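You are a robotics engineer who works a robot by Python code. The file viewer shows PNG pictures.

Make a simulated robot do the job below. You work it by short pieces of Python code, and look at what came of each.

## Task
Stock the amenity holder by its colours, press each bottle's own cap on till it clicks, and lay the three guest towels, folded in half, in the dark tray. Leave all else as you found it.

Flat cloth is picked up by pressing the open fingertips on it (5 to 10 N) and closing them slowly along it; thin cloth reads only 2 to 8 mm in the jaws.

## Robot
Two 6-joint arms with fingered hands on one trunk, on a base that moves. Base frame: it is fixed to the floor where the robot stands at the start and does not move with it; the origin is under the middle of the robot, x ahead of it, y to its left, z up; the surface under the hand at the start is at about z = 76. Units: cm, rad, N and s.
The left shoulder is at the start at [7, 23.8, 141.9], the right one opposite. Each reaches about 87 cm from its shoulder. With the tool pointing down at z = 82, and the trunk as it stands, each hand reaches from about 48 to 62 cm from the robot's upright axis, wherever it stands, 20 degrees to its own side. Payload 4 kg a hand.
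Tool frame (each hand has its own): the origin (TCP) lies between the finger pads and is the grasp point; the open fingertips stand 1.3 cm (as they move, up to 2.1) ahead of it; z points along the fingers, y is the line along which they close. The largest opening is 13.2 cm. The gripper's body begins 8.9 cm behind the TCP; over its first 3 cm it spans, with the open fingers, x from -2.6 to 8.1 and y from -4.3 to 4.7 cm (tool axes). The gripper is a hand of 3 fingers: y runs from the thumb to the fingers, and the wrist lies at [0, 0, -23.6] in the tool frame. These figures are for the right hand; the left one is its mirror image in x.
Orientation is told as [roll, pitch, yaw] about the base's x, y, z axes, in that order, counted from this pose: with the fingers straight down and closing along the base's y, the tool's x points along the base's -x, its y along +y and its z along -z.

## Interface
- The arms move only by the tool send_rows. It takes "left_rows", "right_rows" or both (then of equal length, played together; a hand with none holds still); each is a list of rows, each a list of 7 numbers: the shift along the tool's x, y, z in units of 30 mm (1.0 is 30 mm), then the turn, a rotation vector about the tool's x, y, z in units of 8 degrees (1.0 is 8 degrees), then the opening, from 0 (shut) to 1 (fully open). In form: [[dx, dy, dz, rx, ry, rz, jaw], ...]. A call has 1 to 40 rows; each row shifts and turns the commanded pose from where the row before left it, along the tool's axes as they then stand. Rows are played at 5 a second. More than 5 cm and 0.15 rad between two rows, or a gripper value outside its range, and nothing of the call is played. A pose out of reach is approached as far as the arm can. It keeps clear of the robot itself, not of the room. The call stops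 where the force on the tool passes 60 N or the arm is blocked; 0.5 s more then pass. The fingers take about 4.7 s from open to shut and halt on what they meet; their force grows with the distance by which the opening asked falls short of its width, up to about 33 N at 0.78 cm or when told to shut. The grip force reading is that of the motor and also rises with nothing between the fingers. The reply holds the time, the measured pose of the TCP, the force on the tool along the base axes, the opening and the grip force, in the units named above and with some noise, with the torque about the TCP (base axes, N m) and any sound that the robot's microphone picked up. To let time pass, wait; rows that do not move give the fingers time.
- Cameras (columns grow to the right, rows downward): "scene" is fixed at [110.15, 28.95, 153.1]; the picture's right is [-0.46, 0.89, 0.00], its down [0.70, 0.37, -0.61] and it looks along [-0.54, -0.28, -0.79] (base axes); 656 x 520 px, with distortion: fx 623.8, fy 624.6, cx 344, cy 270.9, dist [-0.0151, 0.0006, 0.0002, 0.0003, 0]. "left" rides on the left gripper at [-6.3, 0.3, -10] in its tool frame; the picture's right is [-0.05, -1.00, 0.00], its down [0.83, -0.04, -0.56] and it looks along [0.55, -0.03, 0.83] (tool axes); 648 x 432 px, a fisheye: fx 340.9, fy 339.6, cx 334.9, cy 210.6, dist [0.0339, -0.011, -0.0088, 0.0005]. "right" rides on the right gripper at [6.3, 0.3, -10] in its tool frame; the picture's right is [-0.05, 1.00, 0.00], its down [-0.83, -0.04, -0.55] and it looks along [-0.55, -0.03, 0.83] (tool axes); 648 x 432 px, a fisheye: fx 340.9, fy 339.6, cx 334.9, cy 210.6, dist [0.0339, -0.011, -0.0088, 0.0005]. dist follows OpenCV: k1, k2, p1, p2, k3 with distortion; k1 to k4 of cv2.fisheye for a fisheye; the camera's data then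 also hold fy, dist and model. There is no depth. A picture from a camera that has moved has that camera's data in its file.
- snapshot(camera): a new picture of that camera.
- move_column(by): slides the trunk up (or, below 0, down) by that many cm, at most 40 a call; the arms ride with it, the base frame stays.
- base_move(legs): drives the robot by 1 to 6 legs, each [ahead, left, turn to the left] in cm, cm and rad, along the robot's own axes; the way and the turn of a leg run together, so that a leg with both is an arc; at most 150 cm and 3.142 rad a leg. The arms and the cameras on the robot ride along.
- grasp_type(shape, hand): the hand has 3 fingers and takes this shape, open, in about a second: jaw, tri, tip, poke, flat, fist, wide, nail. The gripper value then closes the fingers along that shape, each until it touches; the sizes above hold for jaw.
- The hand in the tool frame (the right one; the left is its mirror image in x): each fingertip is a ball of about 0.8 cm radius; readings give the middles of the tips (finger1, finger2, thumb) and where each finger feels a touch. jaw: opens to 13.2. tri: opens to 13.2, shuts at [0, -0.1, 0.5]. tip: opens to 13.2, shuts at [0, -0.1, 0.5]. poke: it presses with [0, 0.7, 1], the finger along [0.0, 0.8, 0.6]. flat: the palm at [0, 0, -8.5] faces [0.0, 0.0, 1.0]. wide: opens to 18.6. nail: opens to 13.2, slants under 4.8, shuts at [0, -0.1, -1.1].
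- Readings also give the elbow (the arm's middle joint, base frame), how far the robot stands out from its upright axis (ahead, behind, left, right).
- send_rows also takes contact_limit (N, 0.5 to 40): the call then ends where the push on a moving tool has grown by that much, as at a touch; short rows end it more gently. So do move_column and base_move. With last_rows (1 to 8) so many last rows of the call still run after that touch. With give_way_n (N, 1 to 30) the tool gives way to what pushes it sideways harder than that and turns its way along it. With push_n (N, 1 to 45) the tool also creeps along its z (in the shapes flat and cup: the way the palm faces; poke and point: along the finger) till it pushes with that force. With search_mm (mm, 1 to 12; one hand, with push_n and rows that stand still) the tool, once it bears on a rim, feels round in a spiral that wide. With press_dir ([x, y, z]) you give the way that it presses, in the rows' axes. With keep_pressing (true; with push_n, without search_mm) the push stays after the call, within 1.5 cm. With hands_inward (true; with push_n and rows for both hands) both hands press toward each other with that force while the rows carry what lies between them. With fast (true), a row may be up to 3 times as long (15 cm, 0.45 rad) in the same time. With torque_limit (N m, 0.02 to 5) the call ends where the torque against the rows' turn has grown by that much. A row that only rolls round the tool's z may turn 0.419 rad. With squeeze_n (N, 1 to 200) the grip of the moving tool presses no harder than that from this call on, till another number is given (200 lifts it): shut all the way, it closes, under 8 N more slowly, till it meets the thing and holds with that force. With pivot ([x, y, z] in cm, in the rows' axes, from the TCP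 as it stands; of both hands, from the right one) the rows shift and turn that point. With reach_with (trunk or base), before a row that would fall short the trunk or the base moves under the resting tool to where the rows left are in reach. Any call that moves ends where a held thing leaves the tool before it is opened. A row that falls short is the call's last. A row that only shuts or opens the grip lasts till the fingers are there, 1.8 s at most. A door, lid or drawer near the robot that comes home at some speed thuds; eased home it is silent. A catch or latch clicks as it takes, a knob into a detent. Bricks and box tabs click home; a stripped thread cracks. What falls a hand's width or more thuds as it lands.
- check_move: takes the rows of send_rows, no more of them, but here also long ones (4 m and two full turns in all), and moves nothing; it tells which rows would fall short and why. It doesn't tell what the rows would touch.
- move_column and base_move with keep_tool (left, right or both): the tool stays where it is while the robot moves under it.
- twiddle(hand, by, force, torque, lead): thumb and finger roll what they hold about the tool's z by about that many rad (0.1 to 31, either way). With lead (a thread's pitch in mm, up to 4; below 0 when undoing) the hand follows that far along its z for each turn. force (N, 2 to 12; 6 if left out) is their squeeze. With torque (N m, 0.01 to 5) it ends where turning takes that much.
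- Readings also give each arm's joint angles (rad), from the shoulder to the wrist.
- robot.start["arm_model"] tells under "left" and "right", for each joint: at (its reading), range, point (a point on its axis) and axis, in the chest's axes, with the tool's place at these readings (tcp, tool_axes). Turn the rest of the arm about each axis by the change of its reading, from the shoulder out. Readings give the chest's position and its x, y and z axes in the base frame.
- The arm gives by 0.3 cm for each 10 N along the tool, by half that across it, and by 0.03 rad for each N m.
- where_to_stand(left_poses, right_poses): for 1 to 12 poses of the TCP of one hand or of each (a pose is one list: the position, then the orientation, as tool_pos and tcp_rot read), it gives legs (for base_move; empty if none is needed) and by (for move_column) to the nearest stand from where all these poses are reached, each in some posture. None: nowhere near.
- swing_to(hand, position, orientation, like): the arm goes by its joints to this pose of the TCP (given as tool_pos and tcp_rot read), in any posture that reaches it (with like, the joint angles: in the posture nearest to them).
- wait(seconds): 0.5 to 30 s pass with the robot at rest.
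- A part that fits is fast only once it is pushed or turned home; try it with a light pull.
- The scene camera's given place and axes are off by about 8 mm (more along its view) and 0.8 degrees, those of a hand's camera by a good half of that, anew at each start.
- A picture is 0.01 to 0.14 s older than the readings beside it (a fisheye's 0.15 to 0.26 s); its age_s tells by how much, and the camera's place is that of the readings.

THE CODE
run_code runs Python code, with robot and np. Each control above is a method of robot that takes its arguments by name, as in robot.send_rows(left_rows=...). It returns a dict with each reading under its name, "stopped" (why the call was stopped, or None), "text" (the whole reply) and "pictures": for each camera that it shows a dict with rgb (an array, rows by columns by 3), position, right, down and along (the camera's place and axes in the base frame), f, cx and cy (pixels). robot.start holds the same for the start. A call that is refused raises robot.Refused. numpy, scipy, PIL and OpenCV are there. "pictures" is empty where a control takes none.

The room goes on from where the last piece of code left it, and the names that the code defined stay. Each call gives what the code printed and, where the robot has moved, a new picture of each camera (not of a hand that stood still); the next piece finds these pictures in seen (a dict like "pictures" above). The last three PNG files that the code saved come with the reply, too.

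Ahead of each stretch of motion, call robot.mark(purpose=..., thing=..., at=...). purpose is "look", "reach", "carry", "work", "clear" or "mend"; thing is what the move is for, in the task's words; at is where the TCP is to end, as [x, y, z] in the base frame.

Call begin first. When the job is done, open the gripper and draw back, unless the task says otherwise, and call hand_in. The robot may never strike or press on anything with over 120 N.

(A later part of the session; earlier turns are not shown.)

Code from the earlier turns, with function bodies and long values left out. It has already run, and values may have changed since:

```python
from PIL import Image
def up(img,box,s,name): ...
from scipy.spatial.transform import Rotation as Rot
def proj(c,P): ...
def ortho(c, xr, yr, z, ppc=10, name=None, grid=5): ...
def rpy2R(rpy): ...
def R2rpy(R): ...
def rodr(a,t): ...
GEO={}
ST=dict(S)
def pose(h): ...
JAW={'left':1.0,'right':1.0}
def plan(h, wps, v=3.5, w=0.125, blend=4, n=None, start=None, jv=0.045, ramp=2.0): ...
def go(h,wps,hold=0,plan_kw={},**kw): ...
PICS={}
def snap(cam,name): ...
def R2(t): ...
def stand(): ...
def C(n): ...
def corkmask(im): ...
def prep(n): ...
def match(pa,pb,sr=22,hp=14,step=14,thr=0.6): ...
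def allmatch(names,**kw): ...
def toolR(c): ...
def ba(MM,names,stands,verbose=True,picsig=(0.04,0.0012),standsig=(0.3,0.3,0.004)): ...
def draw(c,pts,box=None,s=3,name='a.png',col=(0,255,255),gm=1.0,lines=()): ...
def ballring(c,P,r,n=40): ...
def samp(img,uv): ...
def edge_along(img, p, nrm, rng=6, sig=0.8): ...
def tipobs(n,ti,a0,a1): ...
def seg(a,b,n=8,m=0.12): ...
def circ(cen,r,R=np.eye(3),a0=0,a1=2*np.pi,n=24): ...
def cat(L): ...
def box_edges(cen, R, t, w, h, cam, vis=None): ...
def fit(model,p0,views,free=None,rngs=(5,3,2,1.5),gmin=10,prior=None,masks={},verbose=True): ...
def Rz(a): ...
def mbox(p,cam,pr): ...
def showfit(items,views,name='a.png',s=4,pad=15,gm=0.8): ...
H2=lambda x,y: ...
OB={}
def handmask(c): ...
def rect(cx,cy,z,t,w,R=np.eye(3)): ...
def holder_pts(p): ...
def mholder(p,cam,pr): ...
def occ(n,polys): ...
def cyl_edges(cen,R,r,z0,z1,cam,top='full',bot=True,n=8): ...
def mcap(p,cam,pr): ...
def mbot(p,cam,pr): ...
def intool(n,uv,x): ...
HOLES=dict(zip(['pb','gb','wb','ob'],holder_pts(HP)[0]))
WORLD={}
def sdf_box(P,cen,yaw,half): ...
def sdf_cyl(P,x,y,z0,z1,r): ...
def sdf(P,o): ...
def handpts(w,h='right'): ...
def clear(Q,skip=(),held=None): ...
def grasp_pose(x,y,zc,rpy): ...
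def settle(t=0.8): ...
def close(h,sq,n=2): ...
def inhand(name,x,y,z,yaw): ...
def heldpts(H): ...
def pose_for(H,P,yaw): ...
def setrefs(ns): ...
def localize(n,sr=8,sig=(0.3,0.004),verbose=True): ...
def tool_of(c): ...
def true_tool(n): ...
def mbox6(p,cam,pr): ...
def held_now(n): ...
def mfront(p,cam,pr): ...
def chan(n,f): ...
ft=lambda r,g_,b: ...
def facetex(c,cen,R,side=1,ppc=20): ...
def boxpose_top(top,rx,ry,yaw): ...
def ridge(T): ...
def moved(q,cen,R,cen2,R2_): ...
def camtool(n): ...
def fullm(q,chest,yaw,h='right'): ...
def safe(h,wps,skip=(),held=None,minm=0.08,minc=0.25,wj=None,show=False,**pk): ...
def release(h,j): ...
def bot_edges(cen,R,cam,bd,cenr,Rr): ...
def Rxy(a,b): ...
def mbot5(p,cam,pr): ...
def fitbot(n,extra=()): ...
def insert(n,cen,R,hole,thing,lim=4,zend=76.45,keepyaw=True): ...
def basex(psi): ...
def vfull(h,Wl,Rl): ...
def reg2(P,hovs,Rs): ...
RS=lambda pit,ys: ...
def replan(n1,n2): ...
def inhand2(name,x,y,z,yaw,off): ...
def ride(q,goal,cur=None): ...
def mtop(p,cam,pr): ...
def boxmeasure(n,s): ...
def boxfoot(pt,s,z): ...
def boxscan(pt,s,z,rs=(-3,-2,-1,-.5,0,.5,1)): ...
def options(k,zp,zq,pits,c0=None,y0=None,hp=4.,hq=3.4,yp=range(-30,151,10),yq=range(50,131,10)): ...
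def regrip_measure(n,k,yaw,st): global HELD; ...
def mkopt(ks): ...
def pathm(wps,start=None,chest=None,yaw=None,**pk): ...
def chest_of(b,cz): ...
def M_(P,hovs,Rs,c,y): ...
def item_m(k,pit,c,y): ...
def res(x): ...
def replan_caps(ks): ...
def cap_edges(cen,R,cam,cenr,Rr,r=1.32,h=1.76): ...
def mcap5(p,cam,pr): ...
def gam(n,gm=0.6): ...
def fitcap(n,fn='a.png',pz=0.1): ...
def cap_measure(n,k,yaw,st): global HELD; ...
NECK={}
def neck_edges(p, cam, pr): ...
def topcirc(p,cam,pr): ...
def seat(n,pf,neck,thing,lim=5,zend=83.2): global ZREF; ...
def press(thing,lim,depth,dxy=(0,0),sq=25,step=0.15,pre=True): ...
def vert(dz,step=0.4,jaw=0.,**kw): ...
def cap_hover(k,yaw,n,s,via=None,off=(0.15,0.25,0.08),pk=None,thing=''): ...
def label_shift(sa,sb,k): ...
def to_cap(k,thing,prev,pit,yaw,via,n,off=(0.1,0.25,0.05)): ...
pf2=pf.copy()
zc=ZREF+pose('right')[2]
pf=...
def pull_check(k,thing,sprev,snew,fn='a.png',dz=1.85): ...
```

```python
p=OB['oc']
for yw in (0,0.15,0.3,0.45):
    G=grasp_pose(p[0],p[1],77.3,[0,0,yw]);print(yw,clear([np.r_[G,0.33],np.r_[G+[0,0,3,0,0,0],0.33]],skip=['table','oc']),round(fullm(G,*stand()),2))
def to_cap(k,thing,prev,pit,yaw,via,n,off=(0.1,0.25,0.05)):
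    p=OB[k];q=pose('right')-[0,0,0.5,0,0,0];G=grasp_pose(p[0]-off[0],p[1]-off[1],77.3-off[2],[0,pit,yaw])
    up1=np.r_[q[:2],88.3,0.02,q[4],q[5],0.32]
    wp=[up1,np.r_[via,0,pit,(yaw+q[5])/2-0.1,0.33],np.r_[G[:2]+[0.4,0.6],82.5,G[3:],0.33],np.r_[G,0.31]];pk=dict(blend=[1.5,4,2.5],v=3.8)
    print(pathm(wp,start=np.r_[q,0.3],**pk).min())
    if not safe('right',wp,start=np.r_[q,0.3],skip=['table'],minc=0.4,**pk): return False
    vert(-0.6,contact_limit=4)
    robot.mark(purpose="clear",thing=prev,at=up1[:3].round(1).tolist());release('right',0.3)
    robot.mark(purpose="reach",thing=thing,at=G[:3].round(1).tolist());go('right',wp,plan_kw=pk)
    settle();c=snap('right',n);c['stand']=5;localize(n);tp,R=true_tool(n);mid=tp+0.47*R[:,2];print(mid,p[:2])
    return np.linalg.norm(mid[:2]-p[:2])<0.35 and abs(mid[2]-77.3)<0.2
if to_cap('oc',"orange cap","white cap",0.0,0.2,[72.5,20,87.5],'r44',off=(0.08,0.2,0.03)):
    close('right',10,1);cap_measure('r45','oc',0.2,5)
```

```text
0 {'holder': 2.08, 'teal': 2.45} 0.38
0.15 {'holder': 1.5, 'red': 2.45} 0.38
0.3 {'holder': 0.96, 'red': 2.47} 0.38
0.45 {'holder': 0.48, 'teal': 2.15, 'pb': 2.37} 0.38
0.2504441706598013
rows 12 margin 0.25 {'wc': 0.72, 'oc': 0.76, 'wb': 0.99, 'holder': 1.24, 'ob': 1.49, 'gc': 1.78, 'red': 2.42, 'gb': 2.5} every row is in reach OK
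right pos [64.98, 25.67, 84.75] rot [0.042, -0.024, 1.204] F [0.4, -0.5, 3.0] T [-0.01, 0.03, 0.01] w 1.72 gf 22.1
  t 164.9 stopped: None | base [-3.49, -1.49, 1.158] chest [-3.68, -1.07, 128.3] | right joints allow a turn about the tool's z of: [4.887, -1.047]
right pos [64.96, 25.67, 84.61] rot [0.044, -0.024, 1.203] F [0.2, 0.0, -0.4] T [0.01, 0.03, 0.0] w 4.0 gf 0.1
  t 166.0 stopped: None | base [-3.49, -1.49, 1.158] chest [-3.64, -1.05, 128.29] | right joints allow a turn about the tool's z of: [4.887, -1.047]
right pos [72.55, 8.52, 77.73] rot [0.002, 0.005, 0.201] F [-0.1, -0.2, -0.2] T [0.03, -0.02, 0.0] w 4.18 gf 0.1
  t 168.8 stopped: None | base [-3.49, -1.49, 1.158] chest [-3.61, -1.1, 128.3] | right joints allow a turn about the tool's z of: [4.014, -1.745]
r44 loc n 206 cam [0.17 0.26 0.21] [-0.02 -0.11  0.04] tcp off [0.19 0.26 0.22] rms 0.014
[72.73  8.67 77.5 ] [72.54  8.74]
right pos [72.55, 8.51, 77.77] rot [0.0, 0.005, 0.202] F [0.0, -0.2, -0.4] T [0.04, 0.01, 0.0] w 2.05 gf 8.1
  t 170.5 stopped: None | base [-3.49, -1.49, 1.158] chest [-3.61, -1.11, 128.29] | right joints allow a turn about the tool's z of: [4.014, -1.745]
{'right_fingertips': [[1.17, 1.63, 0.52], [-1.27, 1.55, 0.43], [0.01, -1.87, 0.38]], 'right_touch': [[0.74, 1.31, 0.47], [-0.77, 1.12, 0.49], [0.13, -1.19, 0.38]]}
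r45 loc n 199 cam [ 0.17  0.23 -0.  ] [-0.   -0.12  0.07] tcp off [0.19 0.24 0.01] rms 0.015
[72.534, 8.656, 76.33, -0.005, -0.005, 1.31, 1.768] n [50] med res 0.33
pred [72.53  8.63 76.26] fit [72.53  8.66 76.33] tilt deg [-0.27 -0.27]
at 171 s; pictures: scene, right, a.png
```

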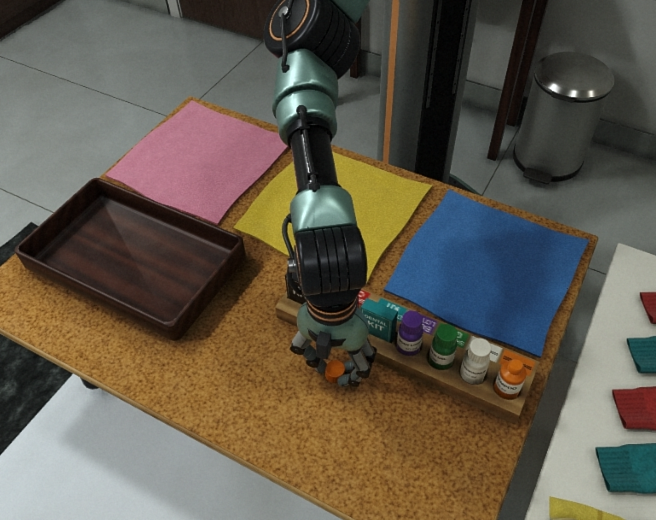

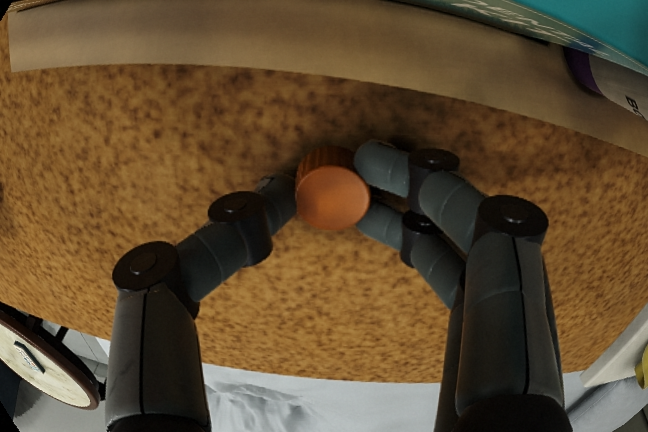

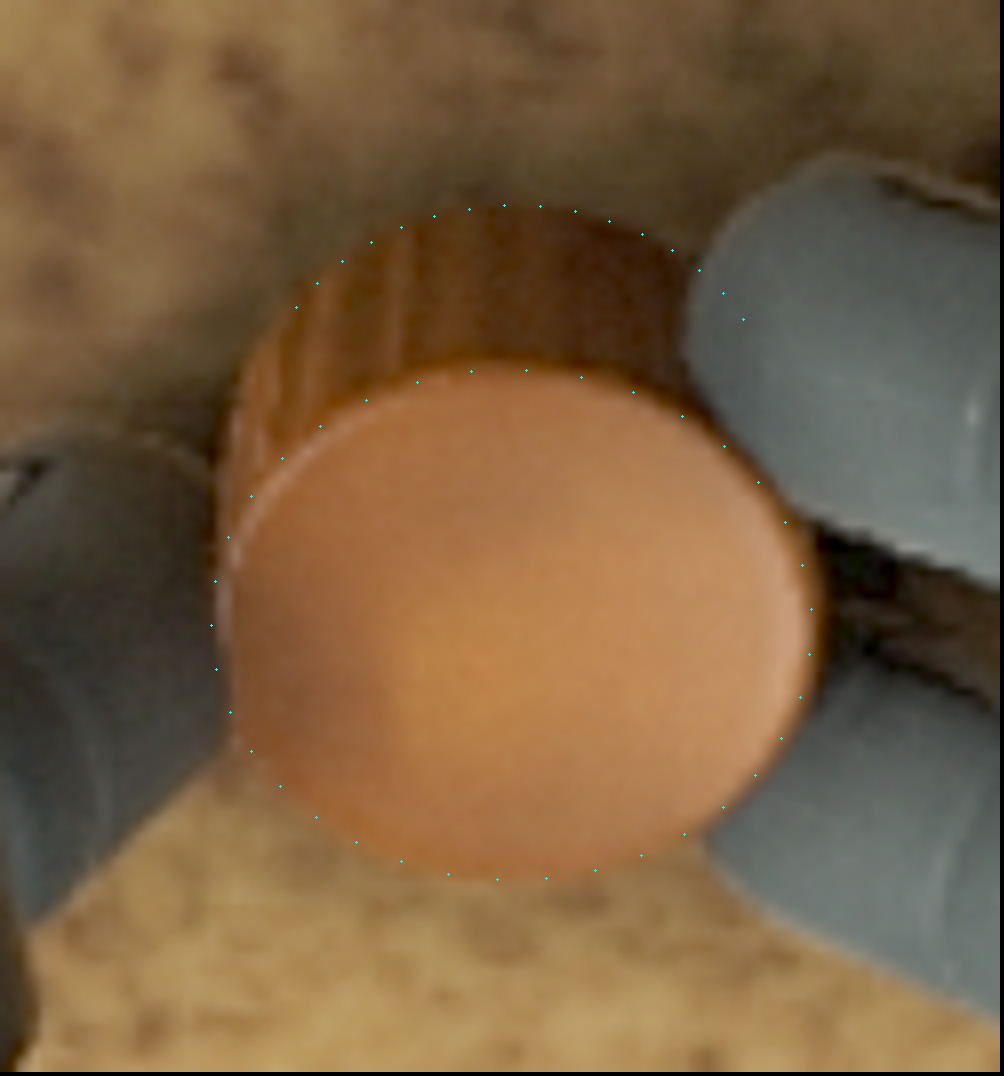

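```python
q=pose('right')
NECK['ob']=fit(neck_edges,NECK['ob'],[gam('s33'),gam('s35'),gam('s37')],free=[0,1],rngs=(2,1.5),gmin=5)
pf=cap_hover('ob',1.1,'r46','s46',via=[np.r_[q[:2]+[0.3,0.4],83,q[3:]],[72,19,88.2,0,0,0.65],[68.5,29,88.4]],off=(0.03,0.1,0.05),thing="orange cap",pk=dict(blend=[2.5,5,2,1],v=3.8))
```

```text
[64.734, 30.444, 84.72, 0.0, 0.0] n [59, 60, 60] med res 0.40
rows 12 margin 0.28 {'ob': 0.79, 'holder': 1.45, 'wc': 1.86, 'red': 2.49} every row is in reach OK
right pos [64.8, 30.52, 86.72] rot [0.0, -0.002, 1.103] F [0.3, -0.5, -0.5] T [0.08, 0.05, 0.0] w 1.91 gf 10.2
  t 173.8 stopped: None | base [-3.49, -1.49, 1.158] chest [-3.63, -1.02, 128.29] | right joints allow a turn about the tool's z of: [4.712, -1.047]
r46 loc n 157 cam [0.04 0.14 0.05] [0.04 0.08 0.1 ] tcp off [0.01 0.15 0.05] rms 0.011
[64.689, 30.47, 85.412, 0.014, -0.042, 1.31, 1.768] n [47] med res 0.18
pred [64.68 30.52 85.33] fit [64.69 30.47 85.41] tilt deg [ 0.82 -2.42]
cap hand [64.69 30.47 85.41] cap scene [64.9  30.55] | neck [64.73 30.44 84.72] neck in this picture [64.75 30.5 ]
at 174 s; pictures: scene, right, a.png
```

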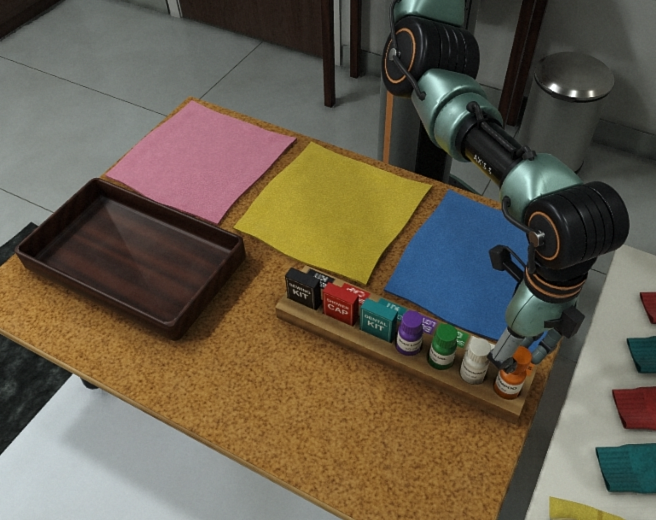

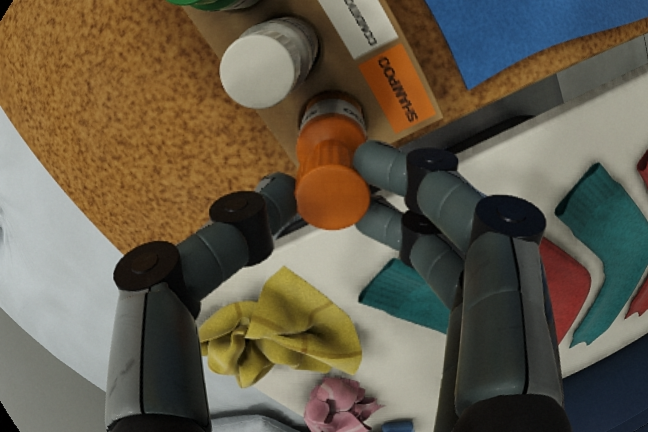

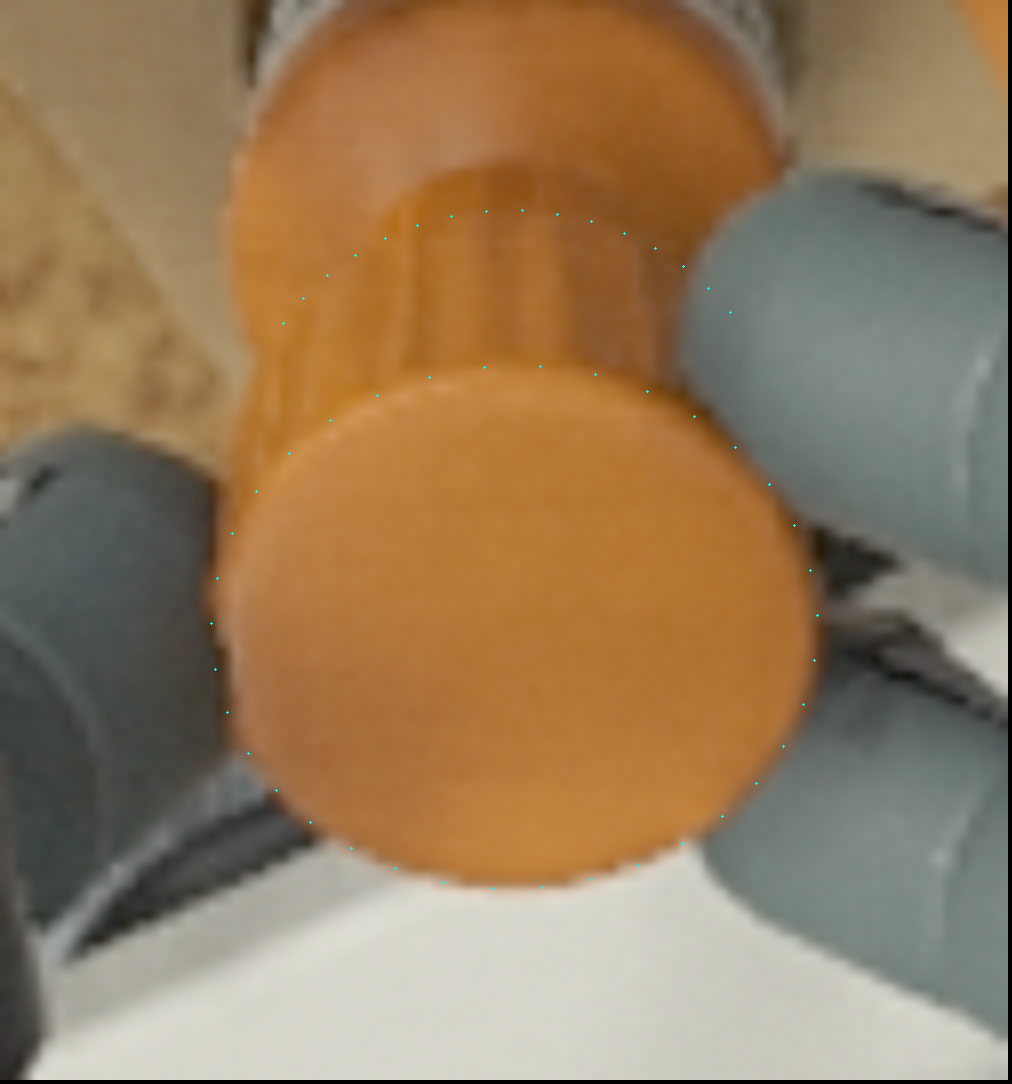

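```python
pf2=pf.copy();pf2[:3]=[64.73,30.54,85.28];pf2[3:5]*=0.7
r=seat('r46',pf2,(64.75,30.48),"orange cap")
zc=ZREF+pose('right')[2];z0=pose('right')[2];DEPTH=0
if zc<84.1:
    r=press("orange cap",30,1.65,sq=27);DEPTH=1.65
    if 'snap' not in r['text'] and not r['stopped']:
        r=press("orange cap",20,0.6,sq=30,pre=False);DEPTH+=0.6
    settle();c=snap('right','r47');c['stand']=5;cs=snap('scene','s47');localize('r47');pf=fitcap('r47',pz=0.4)
print(z0,DEPTH)
```

```text
right pos [64.86, 30.43, 85.16] rot [0.019, 0.024, 1.103] F [0.5, -0.5, 1.4] T [0.04, 0.02, 0.0] w 2.0 gf 9.9
  t 176.5 stopped: stopped in row 11 (right hand): the force on the tool changed by as much as was asked; the commanded pose now lies on the row's line, as far along as the tool got | base [-3.49, -1.49, 1.158] chest [-3.65, -1.02, 128.29] | right joints allow a turn about the tool's z of: [4.712, -1.047] / stopped in row 11 (right hand): the force on the tool changed by as much as was asked; the commanded pose now lies on the row's line, as far along as the tool got
cap bottom z 83.71
[[1.23, 1.67, 0.39], [-1.27, 1.55, 0.43], [0.03, -1.95, 0.41]] [[0.73, 1.17, 0.5], [-0.89, 1.2, 0.46], [0.08, -1.18, 0.33]]
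right pos [64.88, 30.51, 84.59] rot [0.021, 0.017, 1.101] F [-0.6, -1.1, 19.9] T [0.08, 0.11, 0.01] w 2.11 gf 26.9
  t 179.4 stopped: None | base [-3.5, -1.49, 1.158] chest [-3.98, -1.17, 128.3] | right joints allow a turn about the tool's z of: [4.712, -1.047] / heard: snap
nominal cap bottom 83.14 [[1.21, 1.57, 0.38], [-1.13, 1.48, 0.43], [0.02, -1.74, 0.15]] [[0.76, 1.19, 0.36], [-0.95, 1.07, 0.34], [-0.06, -1.11, 0.25]]
r47 loc n 132 cam [0.03 0.03 0.27] [0.07 0.02 0.11] tcp off [0.02 0.05 0.28] rms 0.018
[64.712, 30.324, 83.828, -0.038, -0.04, 1.31, 1.768] n [49] med res 0.25
pred [64.72 30.4  83.42] fit [64.71 30.32 83.83] tilt deg [-2.15 -2.28]
85.16 1.65
at 179 s; pictures: scene, right, a.png
```

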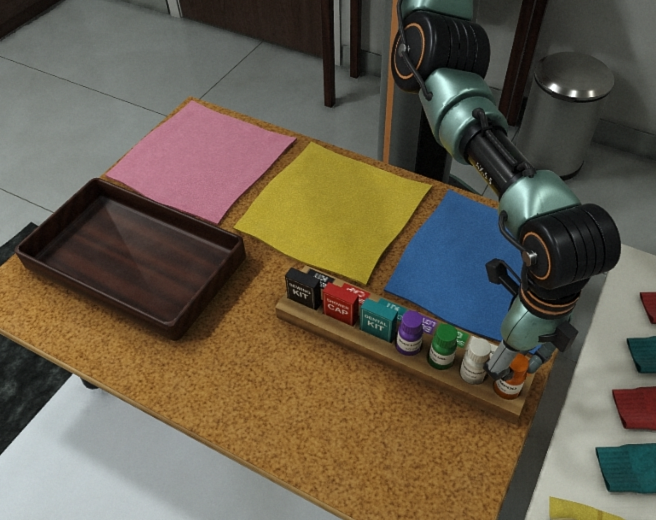

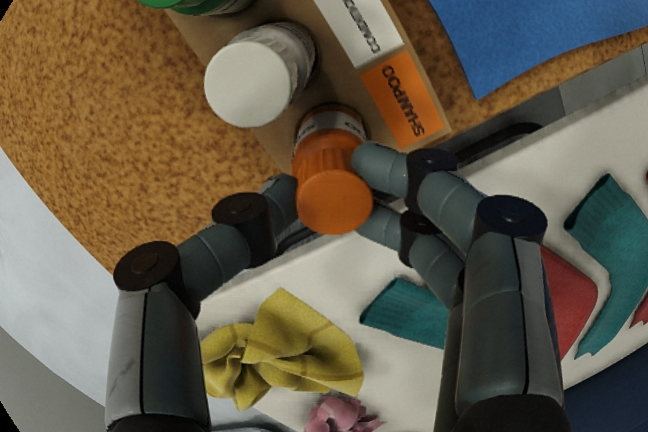

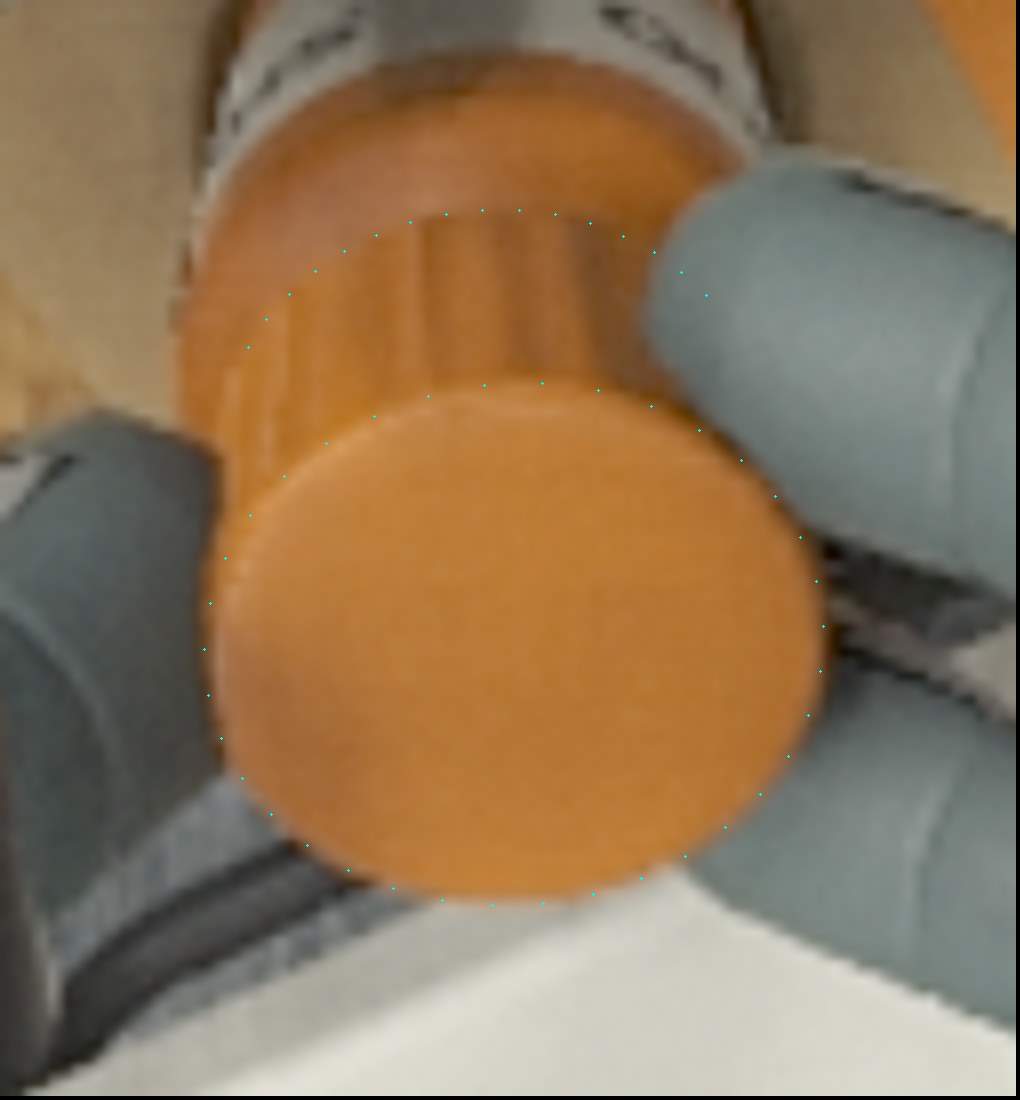

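```python
import inspect
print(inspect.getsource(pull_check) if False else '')
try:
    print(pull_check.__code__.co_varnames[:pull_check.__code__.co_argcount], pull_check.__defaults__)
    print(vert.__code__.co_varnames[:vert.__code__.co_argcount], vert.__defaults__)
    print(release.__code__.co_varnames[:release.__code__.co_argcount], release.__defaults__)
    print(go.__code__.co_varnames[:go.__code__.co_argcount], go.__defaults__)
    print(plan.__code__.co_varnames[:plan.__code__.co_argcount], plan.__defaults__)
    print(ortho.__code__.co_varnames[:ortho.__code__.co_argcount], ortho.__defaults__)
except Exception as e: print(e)
print(WORLD)
ok=pull_check('ob',"orange cap",'s47','s48','b.png',dz=1.8)
print(ok)
```

```text
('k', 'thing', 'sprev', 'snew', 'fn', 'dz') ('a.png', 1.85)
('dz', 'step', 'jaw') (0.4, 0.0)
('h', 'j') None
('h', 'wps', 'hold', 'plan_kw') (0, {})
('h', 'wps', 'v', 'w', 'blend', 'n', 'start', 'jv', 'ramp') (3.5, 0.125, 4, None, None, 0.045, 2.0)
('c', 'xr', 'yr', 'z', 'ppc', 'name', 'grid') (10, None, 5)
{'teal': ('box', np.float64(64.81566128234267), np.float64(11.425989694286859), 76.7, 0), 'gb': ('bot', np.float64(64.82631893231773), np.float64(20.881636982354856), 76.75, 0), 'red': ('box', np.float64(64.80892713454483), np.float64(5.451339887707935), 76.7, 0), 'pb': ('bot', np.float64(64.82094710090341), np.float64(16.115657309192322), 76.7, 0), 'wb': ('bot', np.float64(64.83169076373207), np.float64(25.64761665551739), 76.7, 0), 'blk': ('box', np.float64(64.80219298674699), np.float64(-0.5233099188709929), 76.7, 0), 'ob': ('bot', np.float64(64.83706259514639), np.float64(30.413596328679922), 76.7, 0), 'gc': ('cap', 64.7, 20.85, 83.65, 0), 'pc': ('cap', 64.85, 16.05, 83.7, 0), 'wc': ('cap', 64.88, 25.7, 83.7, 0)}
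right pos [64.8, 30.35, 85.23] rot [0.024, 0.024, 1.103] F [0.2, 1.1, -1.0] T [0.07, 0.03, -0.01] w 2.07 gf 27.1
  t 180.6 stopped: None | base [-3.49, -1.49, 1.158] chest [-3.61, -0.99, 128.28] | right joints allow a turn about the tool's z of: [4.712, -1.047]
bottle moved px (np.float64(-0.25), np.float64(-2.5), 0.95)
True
at 181 s; pictures: scene, right, b.png
```

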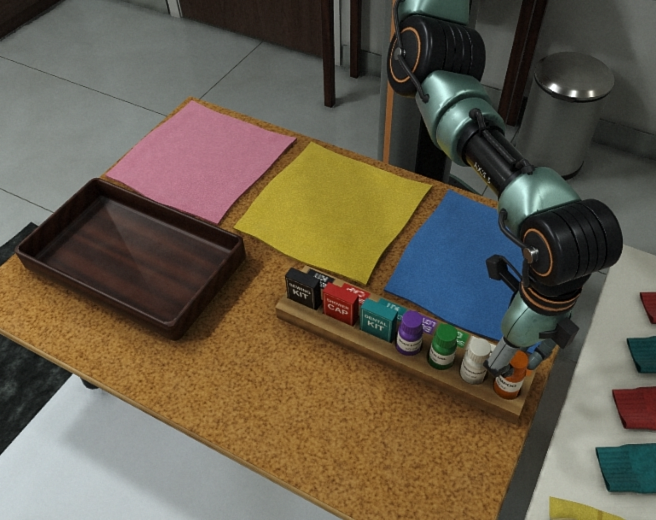

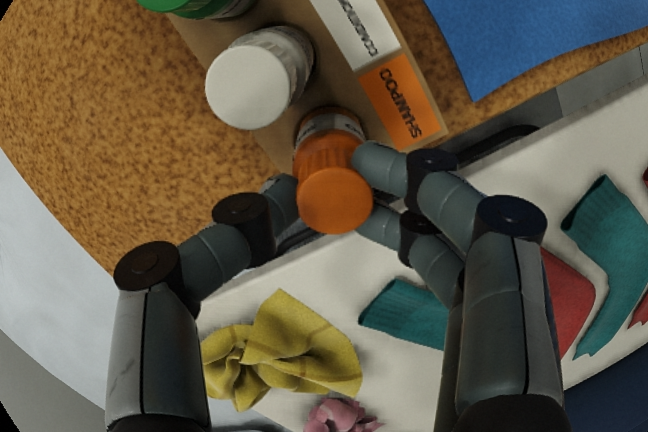

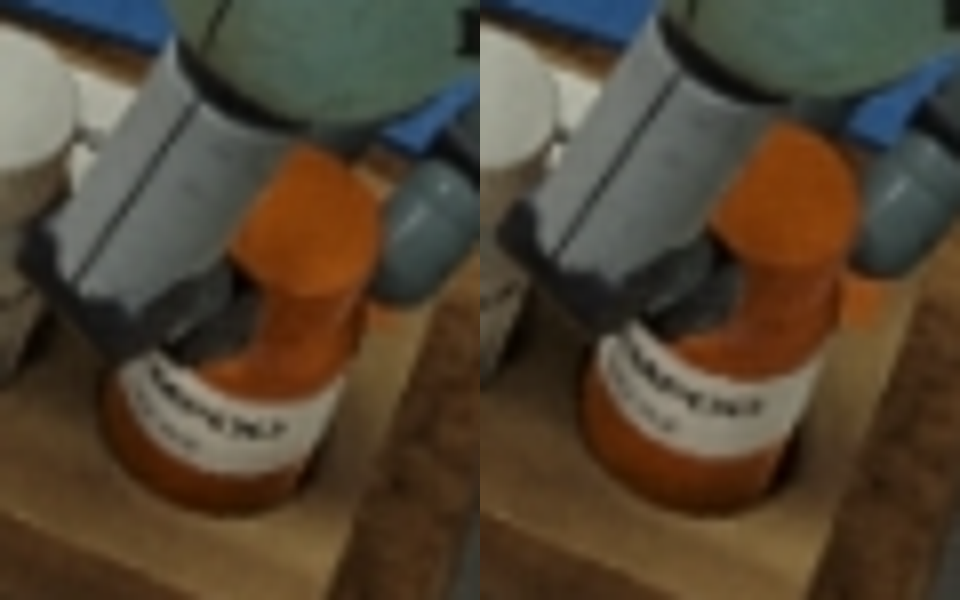

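```python
robot.mark(purpose="carry",thing="orange bottle",at=[64.8,30.35,84.7])
r=vert(-0.6,contact_limit=4)
robot.mark(purpose="clear",thing="orange cap",at=[64.8,30.35,89])
r=release('right',0.3)
print(pose('right'))
WORLD['oc']=('cap',64.75,30.45,83.7,0)
snap('scene','s49')
im=ortho(C('s49'),(25,90),(-52,38),76.4,ppc=10,name='a.png',grid=5)
```

```text
right pos [64.8, 30.41, 84.81] rot [0.024, 0.024, 1.101] F [1.0, 0.8, 2.0] T [0.13, 0.08, -0.01] w 2.07 gf 26.9
  t 181.3 stopped: None | base [-3.49, -1.49, 1.158] chest [-3.65, -1.0, 128.3] | right joints allow a turn about the tool's z of: [4.712, -1.047]
right pos [64.75, 30.36, 84.67] rot [0.023, 0.026, 1.101] F [0.8, -0.1, 0.1] T [0.01, 0.13, 0.0] w 3.85 gf 0.0
  t 182.6 stopped: None | base [-3.49, -1.49, 1.158] chest [-3.63, -1.02, 128.29] | right joints allow a turn about the tool's z of: [4.712, -1.047]
[64.75 30.36 84.67  0.02  0.03  1.1 ]
at 183 s; pictures: scene, right, a.png
```

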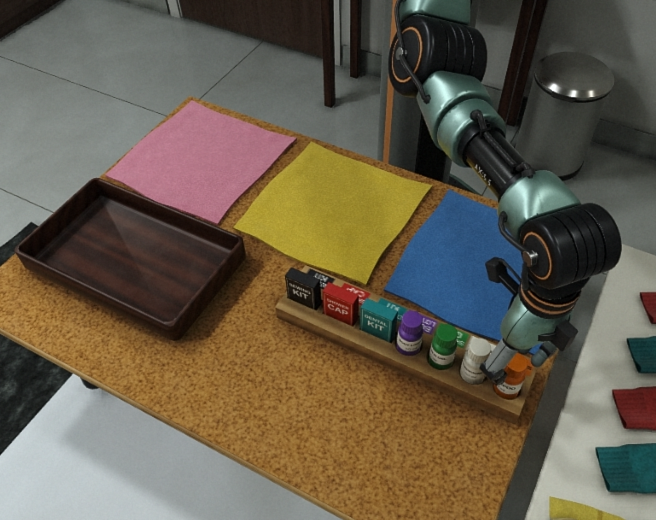

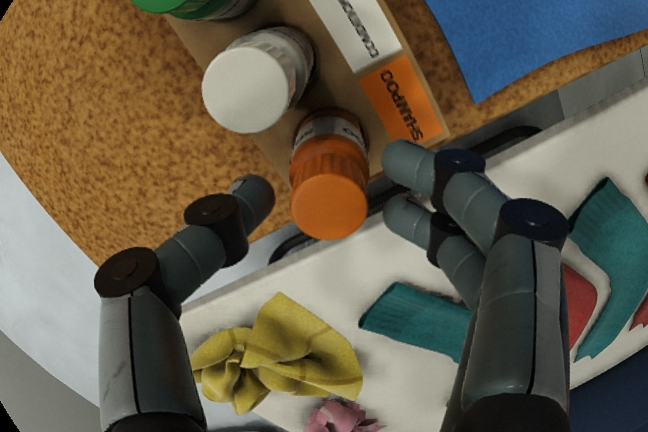

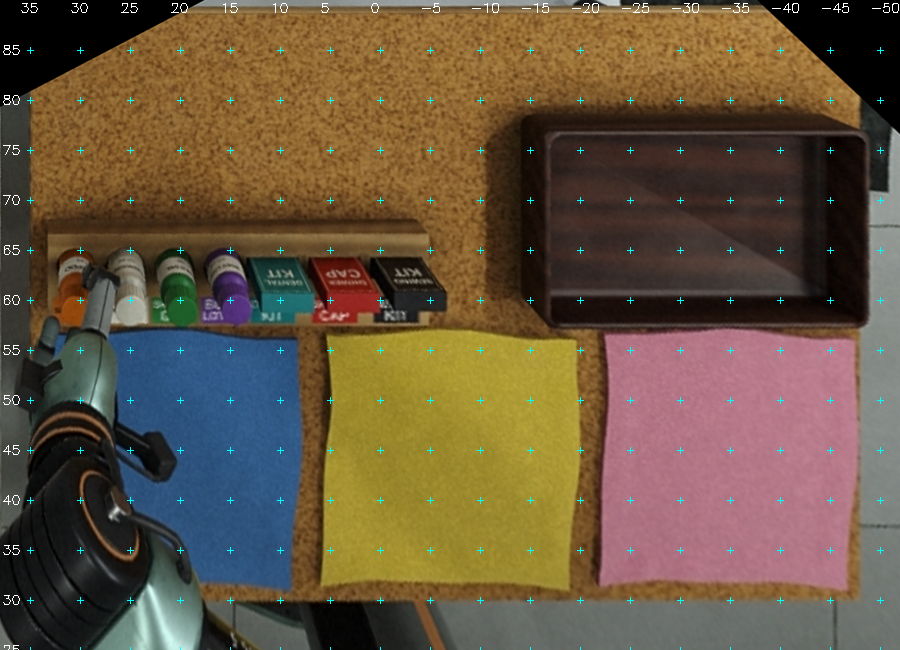

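```python
print(ST.keys() if hasattr(ST,'keys') else ST)
print(pose('left'),pose('right'),JAW)
print(stand())
```

```text
dict_keys(['stopped', 'text', 'clock', 'left_tool_pos', 'left_tcp_rot', 'left_force', 'left_ft_torque', 'left_grip_width', 'left_gripper_force', 'left_shape', 'left_fingertips', 'left_joint angles', 'left_elbow', 'right_tool_pos', 'right_tcp_rot', 'right_force', 'right_ft_torque', 'right_grip_width', 'right_gripper_force', 'right_shape', 'right_fingertips', 'right_joint angles', 'right_elbow', 'trunk travel left (down, up)', 'robot x, y, heading', 'stands out', 'chest position', 'chest axes', 'pictures', 'arm_model', "right joints allow a turn about the tool's z of", 'left_mean force', 'right_mean force', 'right_touch', 'stopped in row 9 (right hand)', 'stopped in row 8 (right hand)', 'stopped in row 7 (right hand)', 'stopped in row 11 (right hand)', 'heard', 'stopped in row 2 (right hand)', 'stopped in row 10 (right hand)'])
[-9.62 46.59 82.    0.    0.    1.15] [64.75 30.36 84.67  0.02  0.03  1.1 ] {'left': 1.0, 'right': 0.3}
(array([ -3.63,  -1.02, 128.29]), 1.158)
at 183 s; pictures: none, as the robot has not moved
```

```python
print(ST['left_joint angles'],ST['right_joint angles'],ST['trunk travel left (down, up)'])
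for h in ('right','left'): print(h,GEO[h]['S'],GEO[h]['rg'].round(2).tolist())
def tab(h,off,lean,yaw,rollin=0,dzs=(30,34,38,42,46,50,54,58,62),xs=range(32,84,4)):
    sg=-1 if h=='right' else 1
    print(h,'off',off,'lean',lean,'yaw',yaw,'rollin',rollin);print('   dz',' '.join('%5d'%x for x in xs))
    for dz in dzs:
        R=rodr(np.array([0,1.,0]),-lean)@rodr(np.array([1.,0,0]),-sg*rollin)@rpy2R([0,0,yaw])
        rp=R2rpy(R)
        print('%5d'%dz,' '.join('%5.2f'%fullm(np.r_[x,sg*off,130-dz,rp],[0,0,130],0,h) for x in xs))
tab('right',9.5,0,1.571)
tab('left',9.5,0,1.571)
tab('right',9.5,0.5,1.571)
```

```text
[0.028, 0.044, 0.0, 1.939, 0.047, -1.963, 1.588] [0.702, 0.51, 0.0, 0.881, 0.398, -1.676, -1.836] [-72.9, 21.1]
right [  6.67 -23.82   0.05] [[-1.15, 2.97], [-0.4, 2.57], [0.0, 0.0], [0.03, 2.51], [-2.86, 2.86], [-2.01, 2.01], [-3.0, 3.0]]
left [ 6.67 23.72  0.07] [[-1.15, 2.97], [-0.4, 2.57], [0.0, 0.0], [0.03, 2.51], [-2.86, 2.86], [-2.01, 2.01], [-3.0, 3.0]]
right off 9.5 lean 0 yaw 1.571 rollin 0
   dz    32    36    40    44    48    52    56    60    64    68    72    76    80
   30 -1.54 -1.24 -0.84 -0.63 -0.44 -0.28 -0.15 -0.05  0.03  0.03 -0.36 -0.75 -1.14
   34 -1.54 -1.08 -0.78 -0.61 -0.45 -0.30 -0.17 -0.05  0.03 -0.02 -0.41 -0.80 -1.18
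   38 -1.54 -0.93 -0.71 -0.57 -0.45 -0.31 -0.18 -0.06  0.04 -0.10 -0.48 -0.86 -1.25
   42 -1.06 -0.80 -0.63 -0.52 -0.43 -0.30 -0.18 -0.05  0.05 -0.20 -0.58 -0.96 -1.34
   46 -0.85 -0.68 -0.56 -0.47 -0.39 -0.29 -0.17 -0.04  0.04 -0.33 -0.69 -1.07 -1.44
   50 -0.70 -0.58 -0.49 -0.42 -0.36 -0.27 -0.15 -0.02 -0.11 -0.47 -0.83 -1.20 -1.56
   54 -0.58 -0.50 -0.43 -0.37 -0.32 -0.24 -0.12  0.04 -0.29 -0.63 -0.99 -1.35 -1.71
   58 -0.49 -0.43 -0.38 -0.33 -0.29 -0.20 -0.07 -0.15 -0.48 -0.82 -1.16 -1.51 -1.87
   62 -0.41 -0.37 -0.33 -0.29 -0.26 -0.14 -0.05 -0.37 -0.69 -1.02 -1.35 -1.69 -2.04
left off 9.5 lean 0 yaw 1.571 rollin 0
   dz    32    36    40    44    48    52    56    60    64    68    72    76    80
   30 -1.54 -1.23 -0.84 -0.63 -0.43 -0.28 -0.15 -0.05  0.03  0.03 -0.36 -0.75 -1.14
   34 -1.54 -1.07 -0.78 -0.61 -0.45 -0.30 -0.17 -0.04  0.03 -0.02 -0.41 -0.79 -1.18
   38 -1.54 -0.92 -0.71 -0.56 -0.45 -0.30 -0.18 -0.05  0.04 -0.10 -0.48 -0.86 -1.25
   42 -1.05 -0.79 -0.63 -0.51 -0.42 -0.30 -0.18 -0.05  0.05 -0.20 -0.58 -0.95 -1.33
   46 -0.84 -0.68 -0.56 -0.46 -0.39 -0.29 -0.17 -0.04  0.04 -0.32 -0.69 -1.06 -1.44
   50 -0.69 -0.58 -0.49 -0.41 -0.35 -0.27 -0.15 -0.02 -0.11 -0.47 -0.83 -1.20 -1.56
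   54 -0.58 -0.50 -0.43 -0.37 -0.32 -0.24 -0.12  0.04 -0.28 -0.63 -0.99 -1.34 -1.71
   58 -0.48 -0.43 -0.37 -0.33 -0.29 -0.20 -0.07 -0.15 -0.48 -0.82 -1.16 -1.51 -1.87
   62 -0.41 -0.37 -0.33 -0.29 -0.25 -0.14 -0.05 -0.37 -0.69 -1.02 -1.35 -1.69 -2.04
right off 9.5 lean 0.5 yaw 1.571 rollin 0
   dz    32    36    40    44    48    52    56    60    64    68    72    76    80
   30 -1.54 -1.54 -1.54 -1.54 -1.05 -0.76 -0.60 -0.42 -0.27 -0.14 -0.02  0.04 -0.07
   34 -1.54 -1.54 -1.54 -1.54 -0.92 -0.70 -0.56 -0.43 -0.28 -0.16 -0.03  0.05 -0.14
   38 -1.54 -1.54 -1.54 -1.07 -0.80 -0.63 -0.51 -0.42 -0.28 -0.16 -0.03  0.07 -0.23
   42 -1.54 -1.54 -1.14 -0.86 -0.69 -0.56 -0.47 -0.39 -0.27 -0.15 -0.02  0.02 -0.35
   46 -1.54 -1.09 -0.87 -0.71 -0.59 -0.50 -0.42 -0.36 -0.25 -0.13 -0.00 -0.13 -0.49
   50 -0.95 -0.81 -0.69 -0.59 -0.51 -0.43 -0.37 -0.32 -0.23 -0.10  0.05 -0.29 -0.65
   54 -0.72 -0.64 -0.57 -0.50 -0.44 -0.38 -0.33 -0.29 -0.19 -0.06 -0.14 -0.48 -0.82
   58 -0.57 -0.52 -0.47 -0.42 -0.38 -0.33 -0.29 -0.26 -0.14 -0.04 -0.36 -0.68 -1.02
   62 -0.46 -0.43 -0.40 -0.36 -0.32 -0.29 -0.26 -0.20 -0.04 -0.28 -0.59 -0.90 -1.23
at 183 s; pictures: none, as the robot has not moved
```

```python
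def HR(h,lean=0,rollin=0,yaw=np.pi/2,head=0):
    sg=-1 if h=='right' else 1
    return rodr(np.array([0,0,1.]),head)@rodr(np.array([0,1.,0]),-lean)@rodr(np.array([1.,0,0]),-sg*rollin)@rpy2R([0,0,yaw])
print(HR('right',0.3,0.2).round(2))
def rowsPR(PR):
    rows=[]
    for (pa,Ra,ja),(pb,Rb,jb) in zip(PR[:-1],PR[1:]):
        rows.append([float(x) for x in np.r_[Ra.T@(np.array(pb)-np.array(pa))/3,Rot.from_matrix(Ra.T@Rb).as_rotvec()/np.radians(8),np.clip(jb,0,1)]])
    return rows
c0,y0=stand();Rc=rodr(np.array([0,0,1.]),y0)
def rf(h,x,off,dz,lean=0,rollin=0):
    sg=-1 if h=='right' else 1
    return (c0+Rc@np.array([x,sg*off,-dz]),HR(h,lean,rollin,head=y0),0.3)
def cur(h): p=pose(h);return (p[:3],rpy2R(p[3:]),JAW[h])
for x,dz in ((64,40),(60,40),(56,40),(60,50),(56,50),(52,50),(66,34),(62,30)):
    PR=[cur('right'),rf('right',x,24,dz)]+[rf('right',x,o,dz) for o in (16,14,12,11,10,9,8,7,6,5)]
    t=robot.check_move(right_rows=rowsPR(PR))['text']
    print(x,dz,[round(fullm(np.r_[p,R2rpy(R)],c0,y0),2) for p,R,j in PR[1:]]);print('   ',t[:600])
```

```text
[[ 0.06 -0.96  0.29]
 [-0.98  0.    0.2 ]
 [-0.19 -0.3  -0.94]]
64 40 [np.float64(-0.14), np.float64(-0.05), np.float64(-0.02), np.float64(0.01), np.float64(0.02), np.float64(0.04), np.float64(0.05), np.float64(0.05), np.float64(0.04), np.float64(0.02), np.float64(0.01)]
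    right hand would fall short: row 1, 2 (row 1: joint 6 at its end (1 is at the shoulder); short by 2.4 cm and 0.157 rad; another posture of the arm reaches the last pose; with reach_with the robot looks for a place from which the rows are in reach)
right fingertips at the last pose, as now bent (base frame): [[26.6, 52.6, 87.7], [24.4, 53.5, 87.6], [27.8, 58.2, 87.8]]
60 40 [np.float64(-0.14), np.float64(-0.07), np.float64(-0.05), np.float64(-0.03), np.float64(-0.03), np.float64(-0.05), np.float64(-0.06), np.float64(-0.08), np.float64(-0.09), np.float64(-0.1), np.float64(-0.11)]
    right hand would fall short: row 1, 2, 3, 4, 6, 7, 8, 9, 10, 11 (row 1: joint 6 at its end (1 is at the shoulder); short by 2.4 cm and 0.157 rad; no clear posture reaches the last pose from here; it does with the base 0.0 cm ahead and 45.0 to the left and the trunk moved by -15.0; it does with the tool turned by [0.105, 0.244, 0.0] rad about the base axes; with reach_with the robot looks for a place from which the rows are in reach)
right fingertips at the last pose, as now bent (base frame): [[25.0, 48.9, 87.7], [22.8, 49.8, 87.6], [26.2, 54.6, 87.8]]
56 40 [np.float64(-0.14), np.float64(-0.11), np.float64(-0.09), np.float64(-0.13), np.float64(-0.15), np.float64(-0.17), np.float64(-0.19), np.float64(-0.21), np.float64(-0.22), np.float64(-0.24), np.float64(-0.25)]
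    right hand would fall short: row 1, 2, 3, 4, 5, 6, 7, 8, 9, 10, 11 (row 1: joint 6 at its end (1 is at the shoulder); short by 1.4 cm and 0.14 rad; the last pose is in reach with the trunk moved by 20.0 cm; with reach_with the robot looks for a place from which the rows are in reach)
right fingertips at the last pose, as now bent (base frame): [[23.4, 45.3, 87.7], [21.2, 46.2, 87.6], [24.6, 50.9, 87.8]]
60 50 [np.float64(-0.14), np.float64(-0.05), np.float64(-0.02), np.float64(0.0), np.float64(0.0), np.float64(-0.01), np.float64(-0.02), np.float64(-0.03), np.float64(-0.04), np.float64(-0.04), np.float64(-0.05)]
    right hand would fall short: row 1, 2, 9, 10, 11 (row 1: joint 6 at its end (1 is at the shoulder); short by 2.3 cm and 0.157 rad; no clear posture reaches the last pose from here; it does with the base 31.8 cm ahead and 31.8 to the left; with reach_with the robot looks for a place from which the rows are in reach)
right fingertips at the last pose, as now bent (base frame): [[25.1, 49.0, 77.7], [22.8, 49.8, 77.6], [26.2, 54.6, 77.8]]
56 50 [np.float64(-0.14), np.float64(-0.08), np.float64(-0.07), np.float64(-0.11), np.float64(-0.12), np.float64(-0.14), np.float64(-0.15), np.float64(-0.17), np.float64(-0.18), np.float64(-0.19), np.float64(-0.2)]
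    right hand would fall short: row 1, 2, 3, 4, 5, 6, 7, 8, 9, 10, 11 (row 1: joint 6 at its end (1 is at the shoulder); short by 2.4 cm and 0.157 rad; the last pose is in reach with the trunk moved by 10.0 cm; with reach_with the robot looks for a place from which the rows are in reach)
right fingertips at the last pose, as now bent (base frame): [[23.5, 45.3, 77.7], [21.2, 46.2, 77.6], [24.6, 50.9, 77.8]]
52 50 [np.float64(-0.14), np.float64(-0.13), np.float64(-0.18), np.float64(-0.22), np.float64(-0.24), np.float64(-0.26), np.float64(-0.28), np.float64(-0.29), np.float64(-0.31), np.float64(-0.33), np.float64(-0.34)]
    right hand would fall short: row 1, 2, 3, 4, 5, 6, 7, 8, 9, 10, 11 (row 1: joint 6 at its end (1 is at the shoulder); short by 2.3 cm and 0.157 rad; no clear posture reaches the last pose from here; it does with the base 31.8 cm ahead and 31.8 to the left; it does with the tool turned by [0.209, 0.471, 0.0] rad about the base axes; with reach_with the robot looks for a place from which the rows are in reach)
right fingertips at the last pose, as now bent (base frame): [[21.9, 41.6, 77.7], [19.6, 42.5, 77.6], [23.0, 47.2, 77.8]]
66 34 [np.float64(-0.14), np.float64(-0.04), np.float64(-0.02), np.float64(0.01), np.float64(0.03), np.float64(0.04), np.float64(0.06), np.float64(0.06), np.float64(0.05), np.float64(0.03), np.float64(0.02)]
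    right hand would fall short: row 1, 2 (row 1: joint 6 at its end (1 is at the shoulder); short by 2.5 cm and 0.157 rad; another posture of the arm reaches the last pose; with reach_with the robot looks for a place from which the rows are in reach)
right fingertips at the last pose, as now bent (base frame): [[27.4, 54.4, 93.7], [25.2, 55.3, 93.6], [28.6, 60.0, 93.8]]
62 30 [np.float64(-0.14), np.float64(-0.07), np.float64(-0.05), np.float64(-0.03), np.float64(-0.01), np.float64(-0.0), np.float64(0.01), np.float64(0.01), np.float64(-0.01), np.float64(-0.03), np.float64(-0.04)]
    right hand would fall short: row 1, 2, 3, 4, 5, 6, 9, 10, 11 (row 1: joint 5 at its end (1 is at the shoulder); short by 8.2 cm and 0.436 rad; the last pose is in reach with the trunk moved by 20.0 cm; with reach_with the robot looks for a place from which the rows are in reach)
right fingertips at the last pose, as now bent (base frame): [[25.8, 50.8, 97.7], [23.6, 51.6, 97.6], [27.0, 56.4, 97.8]]
at 183 s; pictures: scene
```

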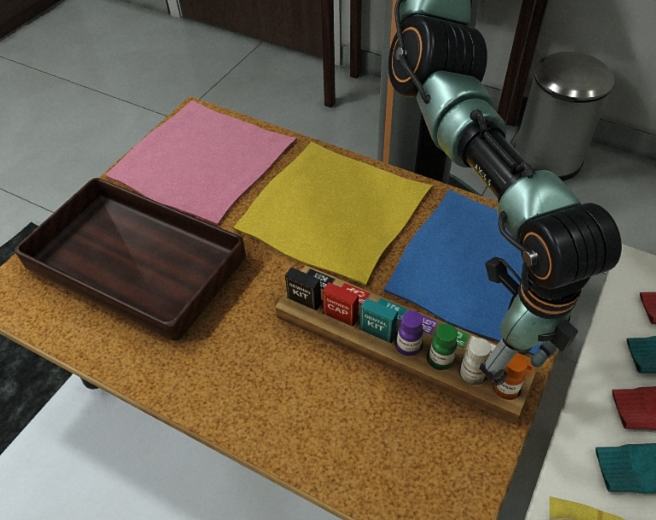

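```python
tab('right',10,0,-1.571,dzs=(30,34,38,42,46,50,54,58),xs=range(48,74,2))
tab('right',10,0,-1.571,0.15,dzs=(30,34,38,42,46,50,54,58),xs=range(48,74,2))
tab('right',10,0,-1.571,0.3,dzs=(30,34,38,42,46,50,54,58),xs=range(48,74,2))
# two hands at once: does the robot's own collision check allow cameras inward?
def rf2(h,x,off,dz,lean=0,rollin=0,yaw=-np.pi/2,j=0.42):
    sg=-1 if h=='right' else 1
    return (c0+Rc@np.array([x,sg*off,-dz]),HR(h,lean,rollin,yaw,head=y0),j)
offs=(14,12,11,10.5,10,9.5,9,8.5,8,7)
for ri in (0,0.12):
    rows={h+'_rows':rowsPR([cur(h),rf2(h,62,24,44)]+[rf2(h,63,o,45,0,ri) for o in offs]) for h in ('left','right')}
    print(ri,robot.check_move(**rows)['text'][:900])
```

```text
right off 10 lean 0 yaw -1.571 rollin 0
   dz    48    50    52    54    56    58    60    62    64    66    68    70    72
   30 -0.42 -0.34 -0.27 -0.20 -0.15 -0.11 -0.06 -0.00  0.07  0.08  0.04 -0.15 -0.35
   34 -0.43 -0.36 -0.29 -0.22 -0.16 -0.10 -0.04  0.02  0.07  0.09 -0.01 -0.21 -0.40
   38 -0.44 -0.36 -0.29 -0.23 -0.17 -0.11 -0.05  0.01  0.08  0.10 -0.09 -0.28 -0.47
   42 -0.41 -0.36 -0.29 -0.23 -0.17 -0.11 -0.05  0.02  0.09 -0.00 -0.19 -0.38 -0.57
   46 -0.38 -0.34 -0.28 -0.22 -0.16 -0.10 -0.04  0.03  0.05 -0.13 -0.31 -0.50 -0.68
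   50 -0.34 -0.32 -0.26 -0.20 -0.14 -0.08 -0.01  0.07 -0.10 -0.28 -0.46 -0.64 -0.82
   54 -0.31 -0.29 -0.23 -0.17 -0.11 -0.04  0.04 -0.10 -0.28 -0.45 -0.62 -0.80 -0.98
   58 -0.28 -0.25 -0.19 -0.13 -0.06  0.03 -0.14 -0.30 -0.47 -0.64 -0.81 -0.98 -1.15
right off 10 lean 0 yaw -1.571 rollin 0.15
   dz    48    50    52    54    56    58    60    62    64    66    68    70    72
   30 -0.29 -0.27 -0.24 -0.20 -0.16 -0.11 -0.06 -0.00  0.06  0.14  0.11 -0.09 -0.29
   34 -0.31 -0.25 -0.19 -0.13 -0.08 -0.03  0.02  0.08  0.13  0.15  0.05 -0.14 -0.34
   38 -0.32 -0.26 -0.20 -0.15 -0.09 -0.04  0.01  0.07  0.13  0.15 -0.03 -0.22 -0.41
   42 -0.31 -0.26 -0.21 -0.15 -0.10 -0.04  0.01  0.07  0.13  0.06 -0.13 -0.32 -0.51
   46 -0.28 -0.25 -0.20 -0.15 -0.09 -0.04  0.02  0.08  0.11 -0.07 -0.26 -0.45 -0.63
   50 -0.25 -0.23 -0.19 -0.13 -0.08 -0.03  0.03  0.11 -0.05 -0.23 -0.41 -0.59 -0.77
   54 -0.23 -0.21 -0.16 -0.11 -0.06  0.00  0.07 -0.05 -0.22 -0.40 -0.57 -0.75 -0.93
   58 -0.20 -0.19 -0.13 -0.08 -0.02  0.06 -0.08 -0.25 -0.42 -0.59 -0.76 -0.93 -1.11
right off 10 lean 0 yaw -1.571 rollin 0.3
   dz    48    50    52    54    56    58    60    62    64    66    68    70    72
   30 -0.30 -0.26 -0.23 -0.19 -0.14 -0.10 -0.04  0.01  0.08  0.15  0.14 -0.05 -0.25
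   34 -0.19 -0.16 -0.13 -0.09 -0.05 -0.00  0.05  0.10  0.17  0.21  0.08 -0.11 -0.31
   38 -0.21 -0.16 -0.11 -0.06 -0.02  0.03  0.08  0.13  0.18  0.19 -0.00 -0.20 -0.39
   42 -0.20 -0.16 -0.12 -0.07 -0.02  0.02  0.07  0.12  0.18  0.08 -0.11 -0.30 -0.49
   46 -0.18 -0.16 -0.12 -0.07 -0.02  0.02  0.07  0.13  0.13 -0.06 -0.24 -0.43 -0.62
   50 -0.16 -0.15 -0.11 -0.06 -0.02  0.03  0.09  0.14 -0.03 -0.21 -0.40 -0.58 -0.76
   54 -0.14 -0.13 -0.09 -0.05  0.00  0.06  0.12 -0.04 -0.22 -0.39 -0.57 -0.75 -0.92
   58 -0.12 -0.11 -0.07 -0.02  0.04  0.08 -0.08 -0.25 -0.42 -0.59 -0.76 -0.93 -1.11
0 every row is in reach
left fingertips at the last pose, as now bent (base frame): [[19.2, 65.7, 82.9], [17.0, 66.7, 82.9], [12.1, 52.6, 83.0]]
right fingertips at the last pose, as now bent (base frame): [[28.0, 56.8, 82.7], [30.3, 55.9, 82.6], [26.9, 51.2, 82.8]]
0.12 every row is in reach
left fingertips at the last pose, as now bent (base frame): [[19.3, 65.7, 83.0], [17.1, 66.7, 82.7], [12.2, 52.5, 83.0]]
right fingertips at the last pose, as now bent (base frame): [[28.0, 56.8, 82.9], [30.2, 56.0, 82.5], [26.8, 51.2, 82.8]]
at 183 s; pictures: scene
```

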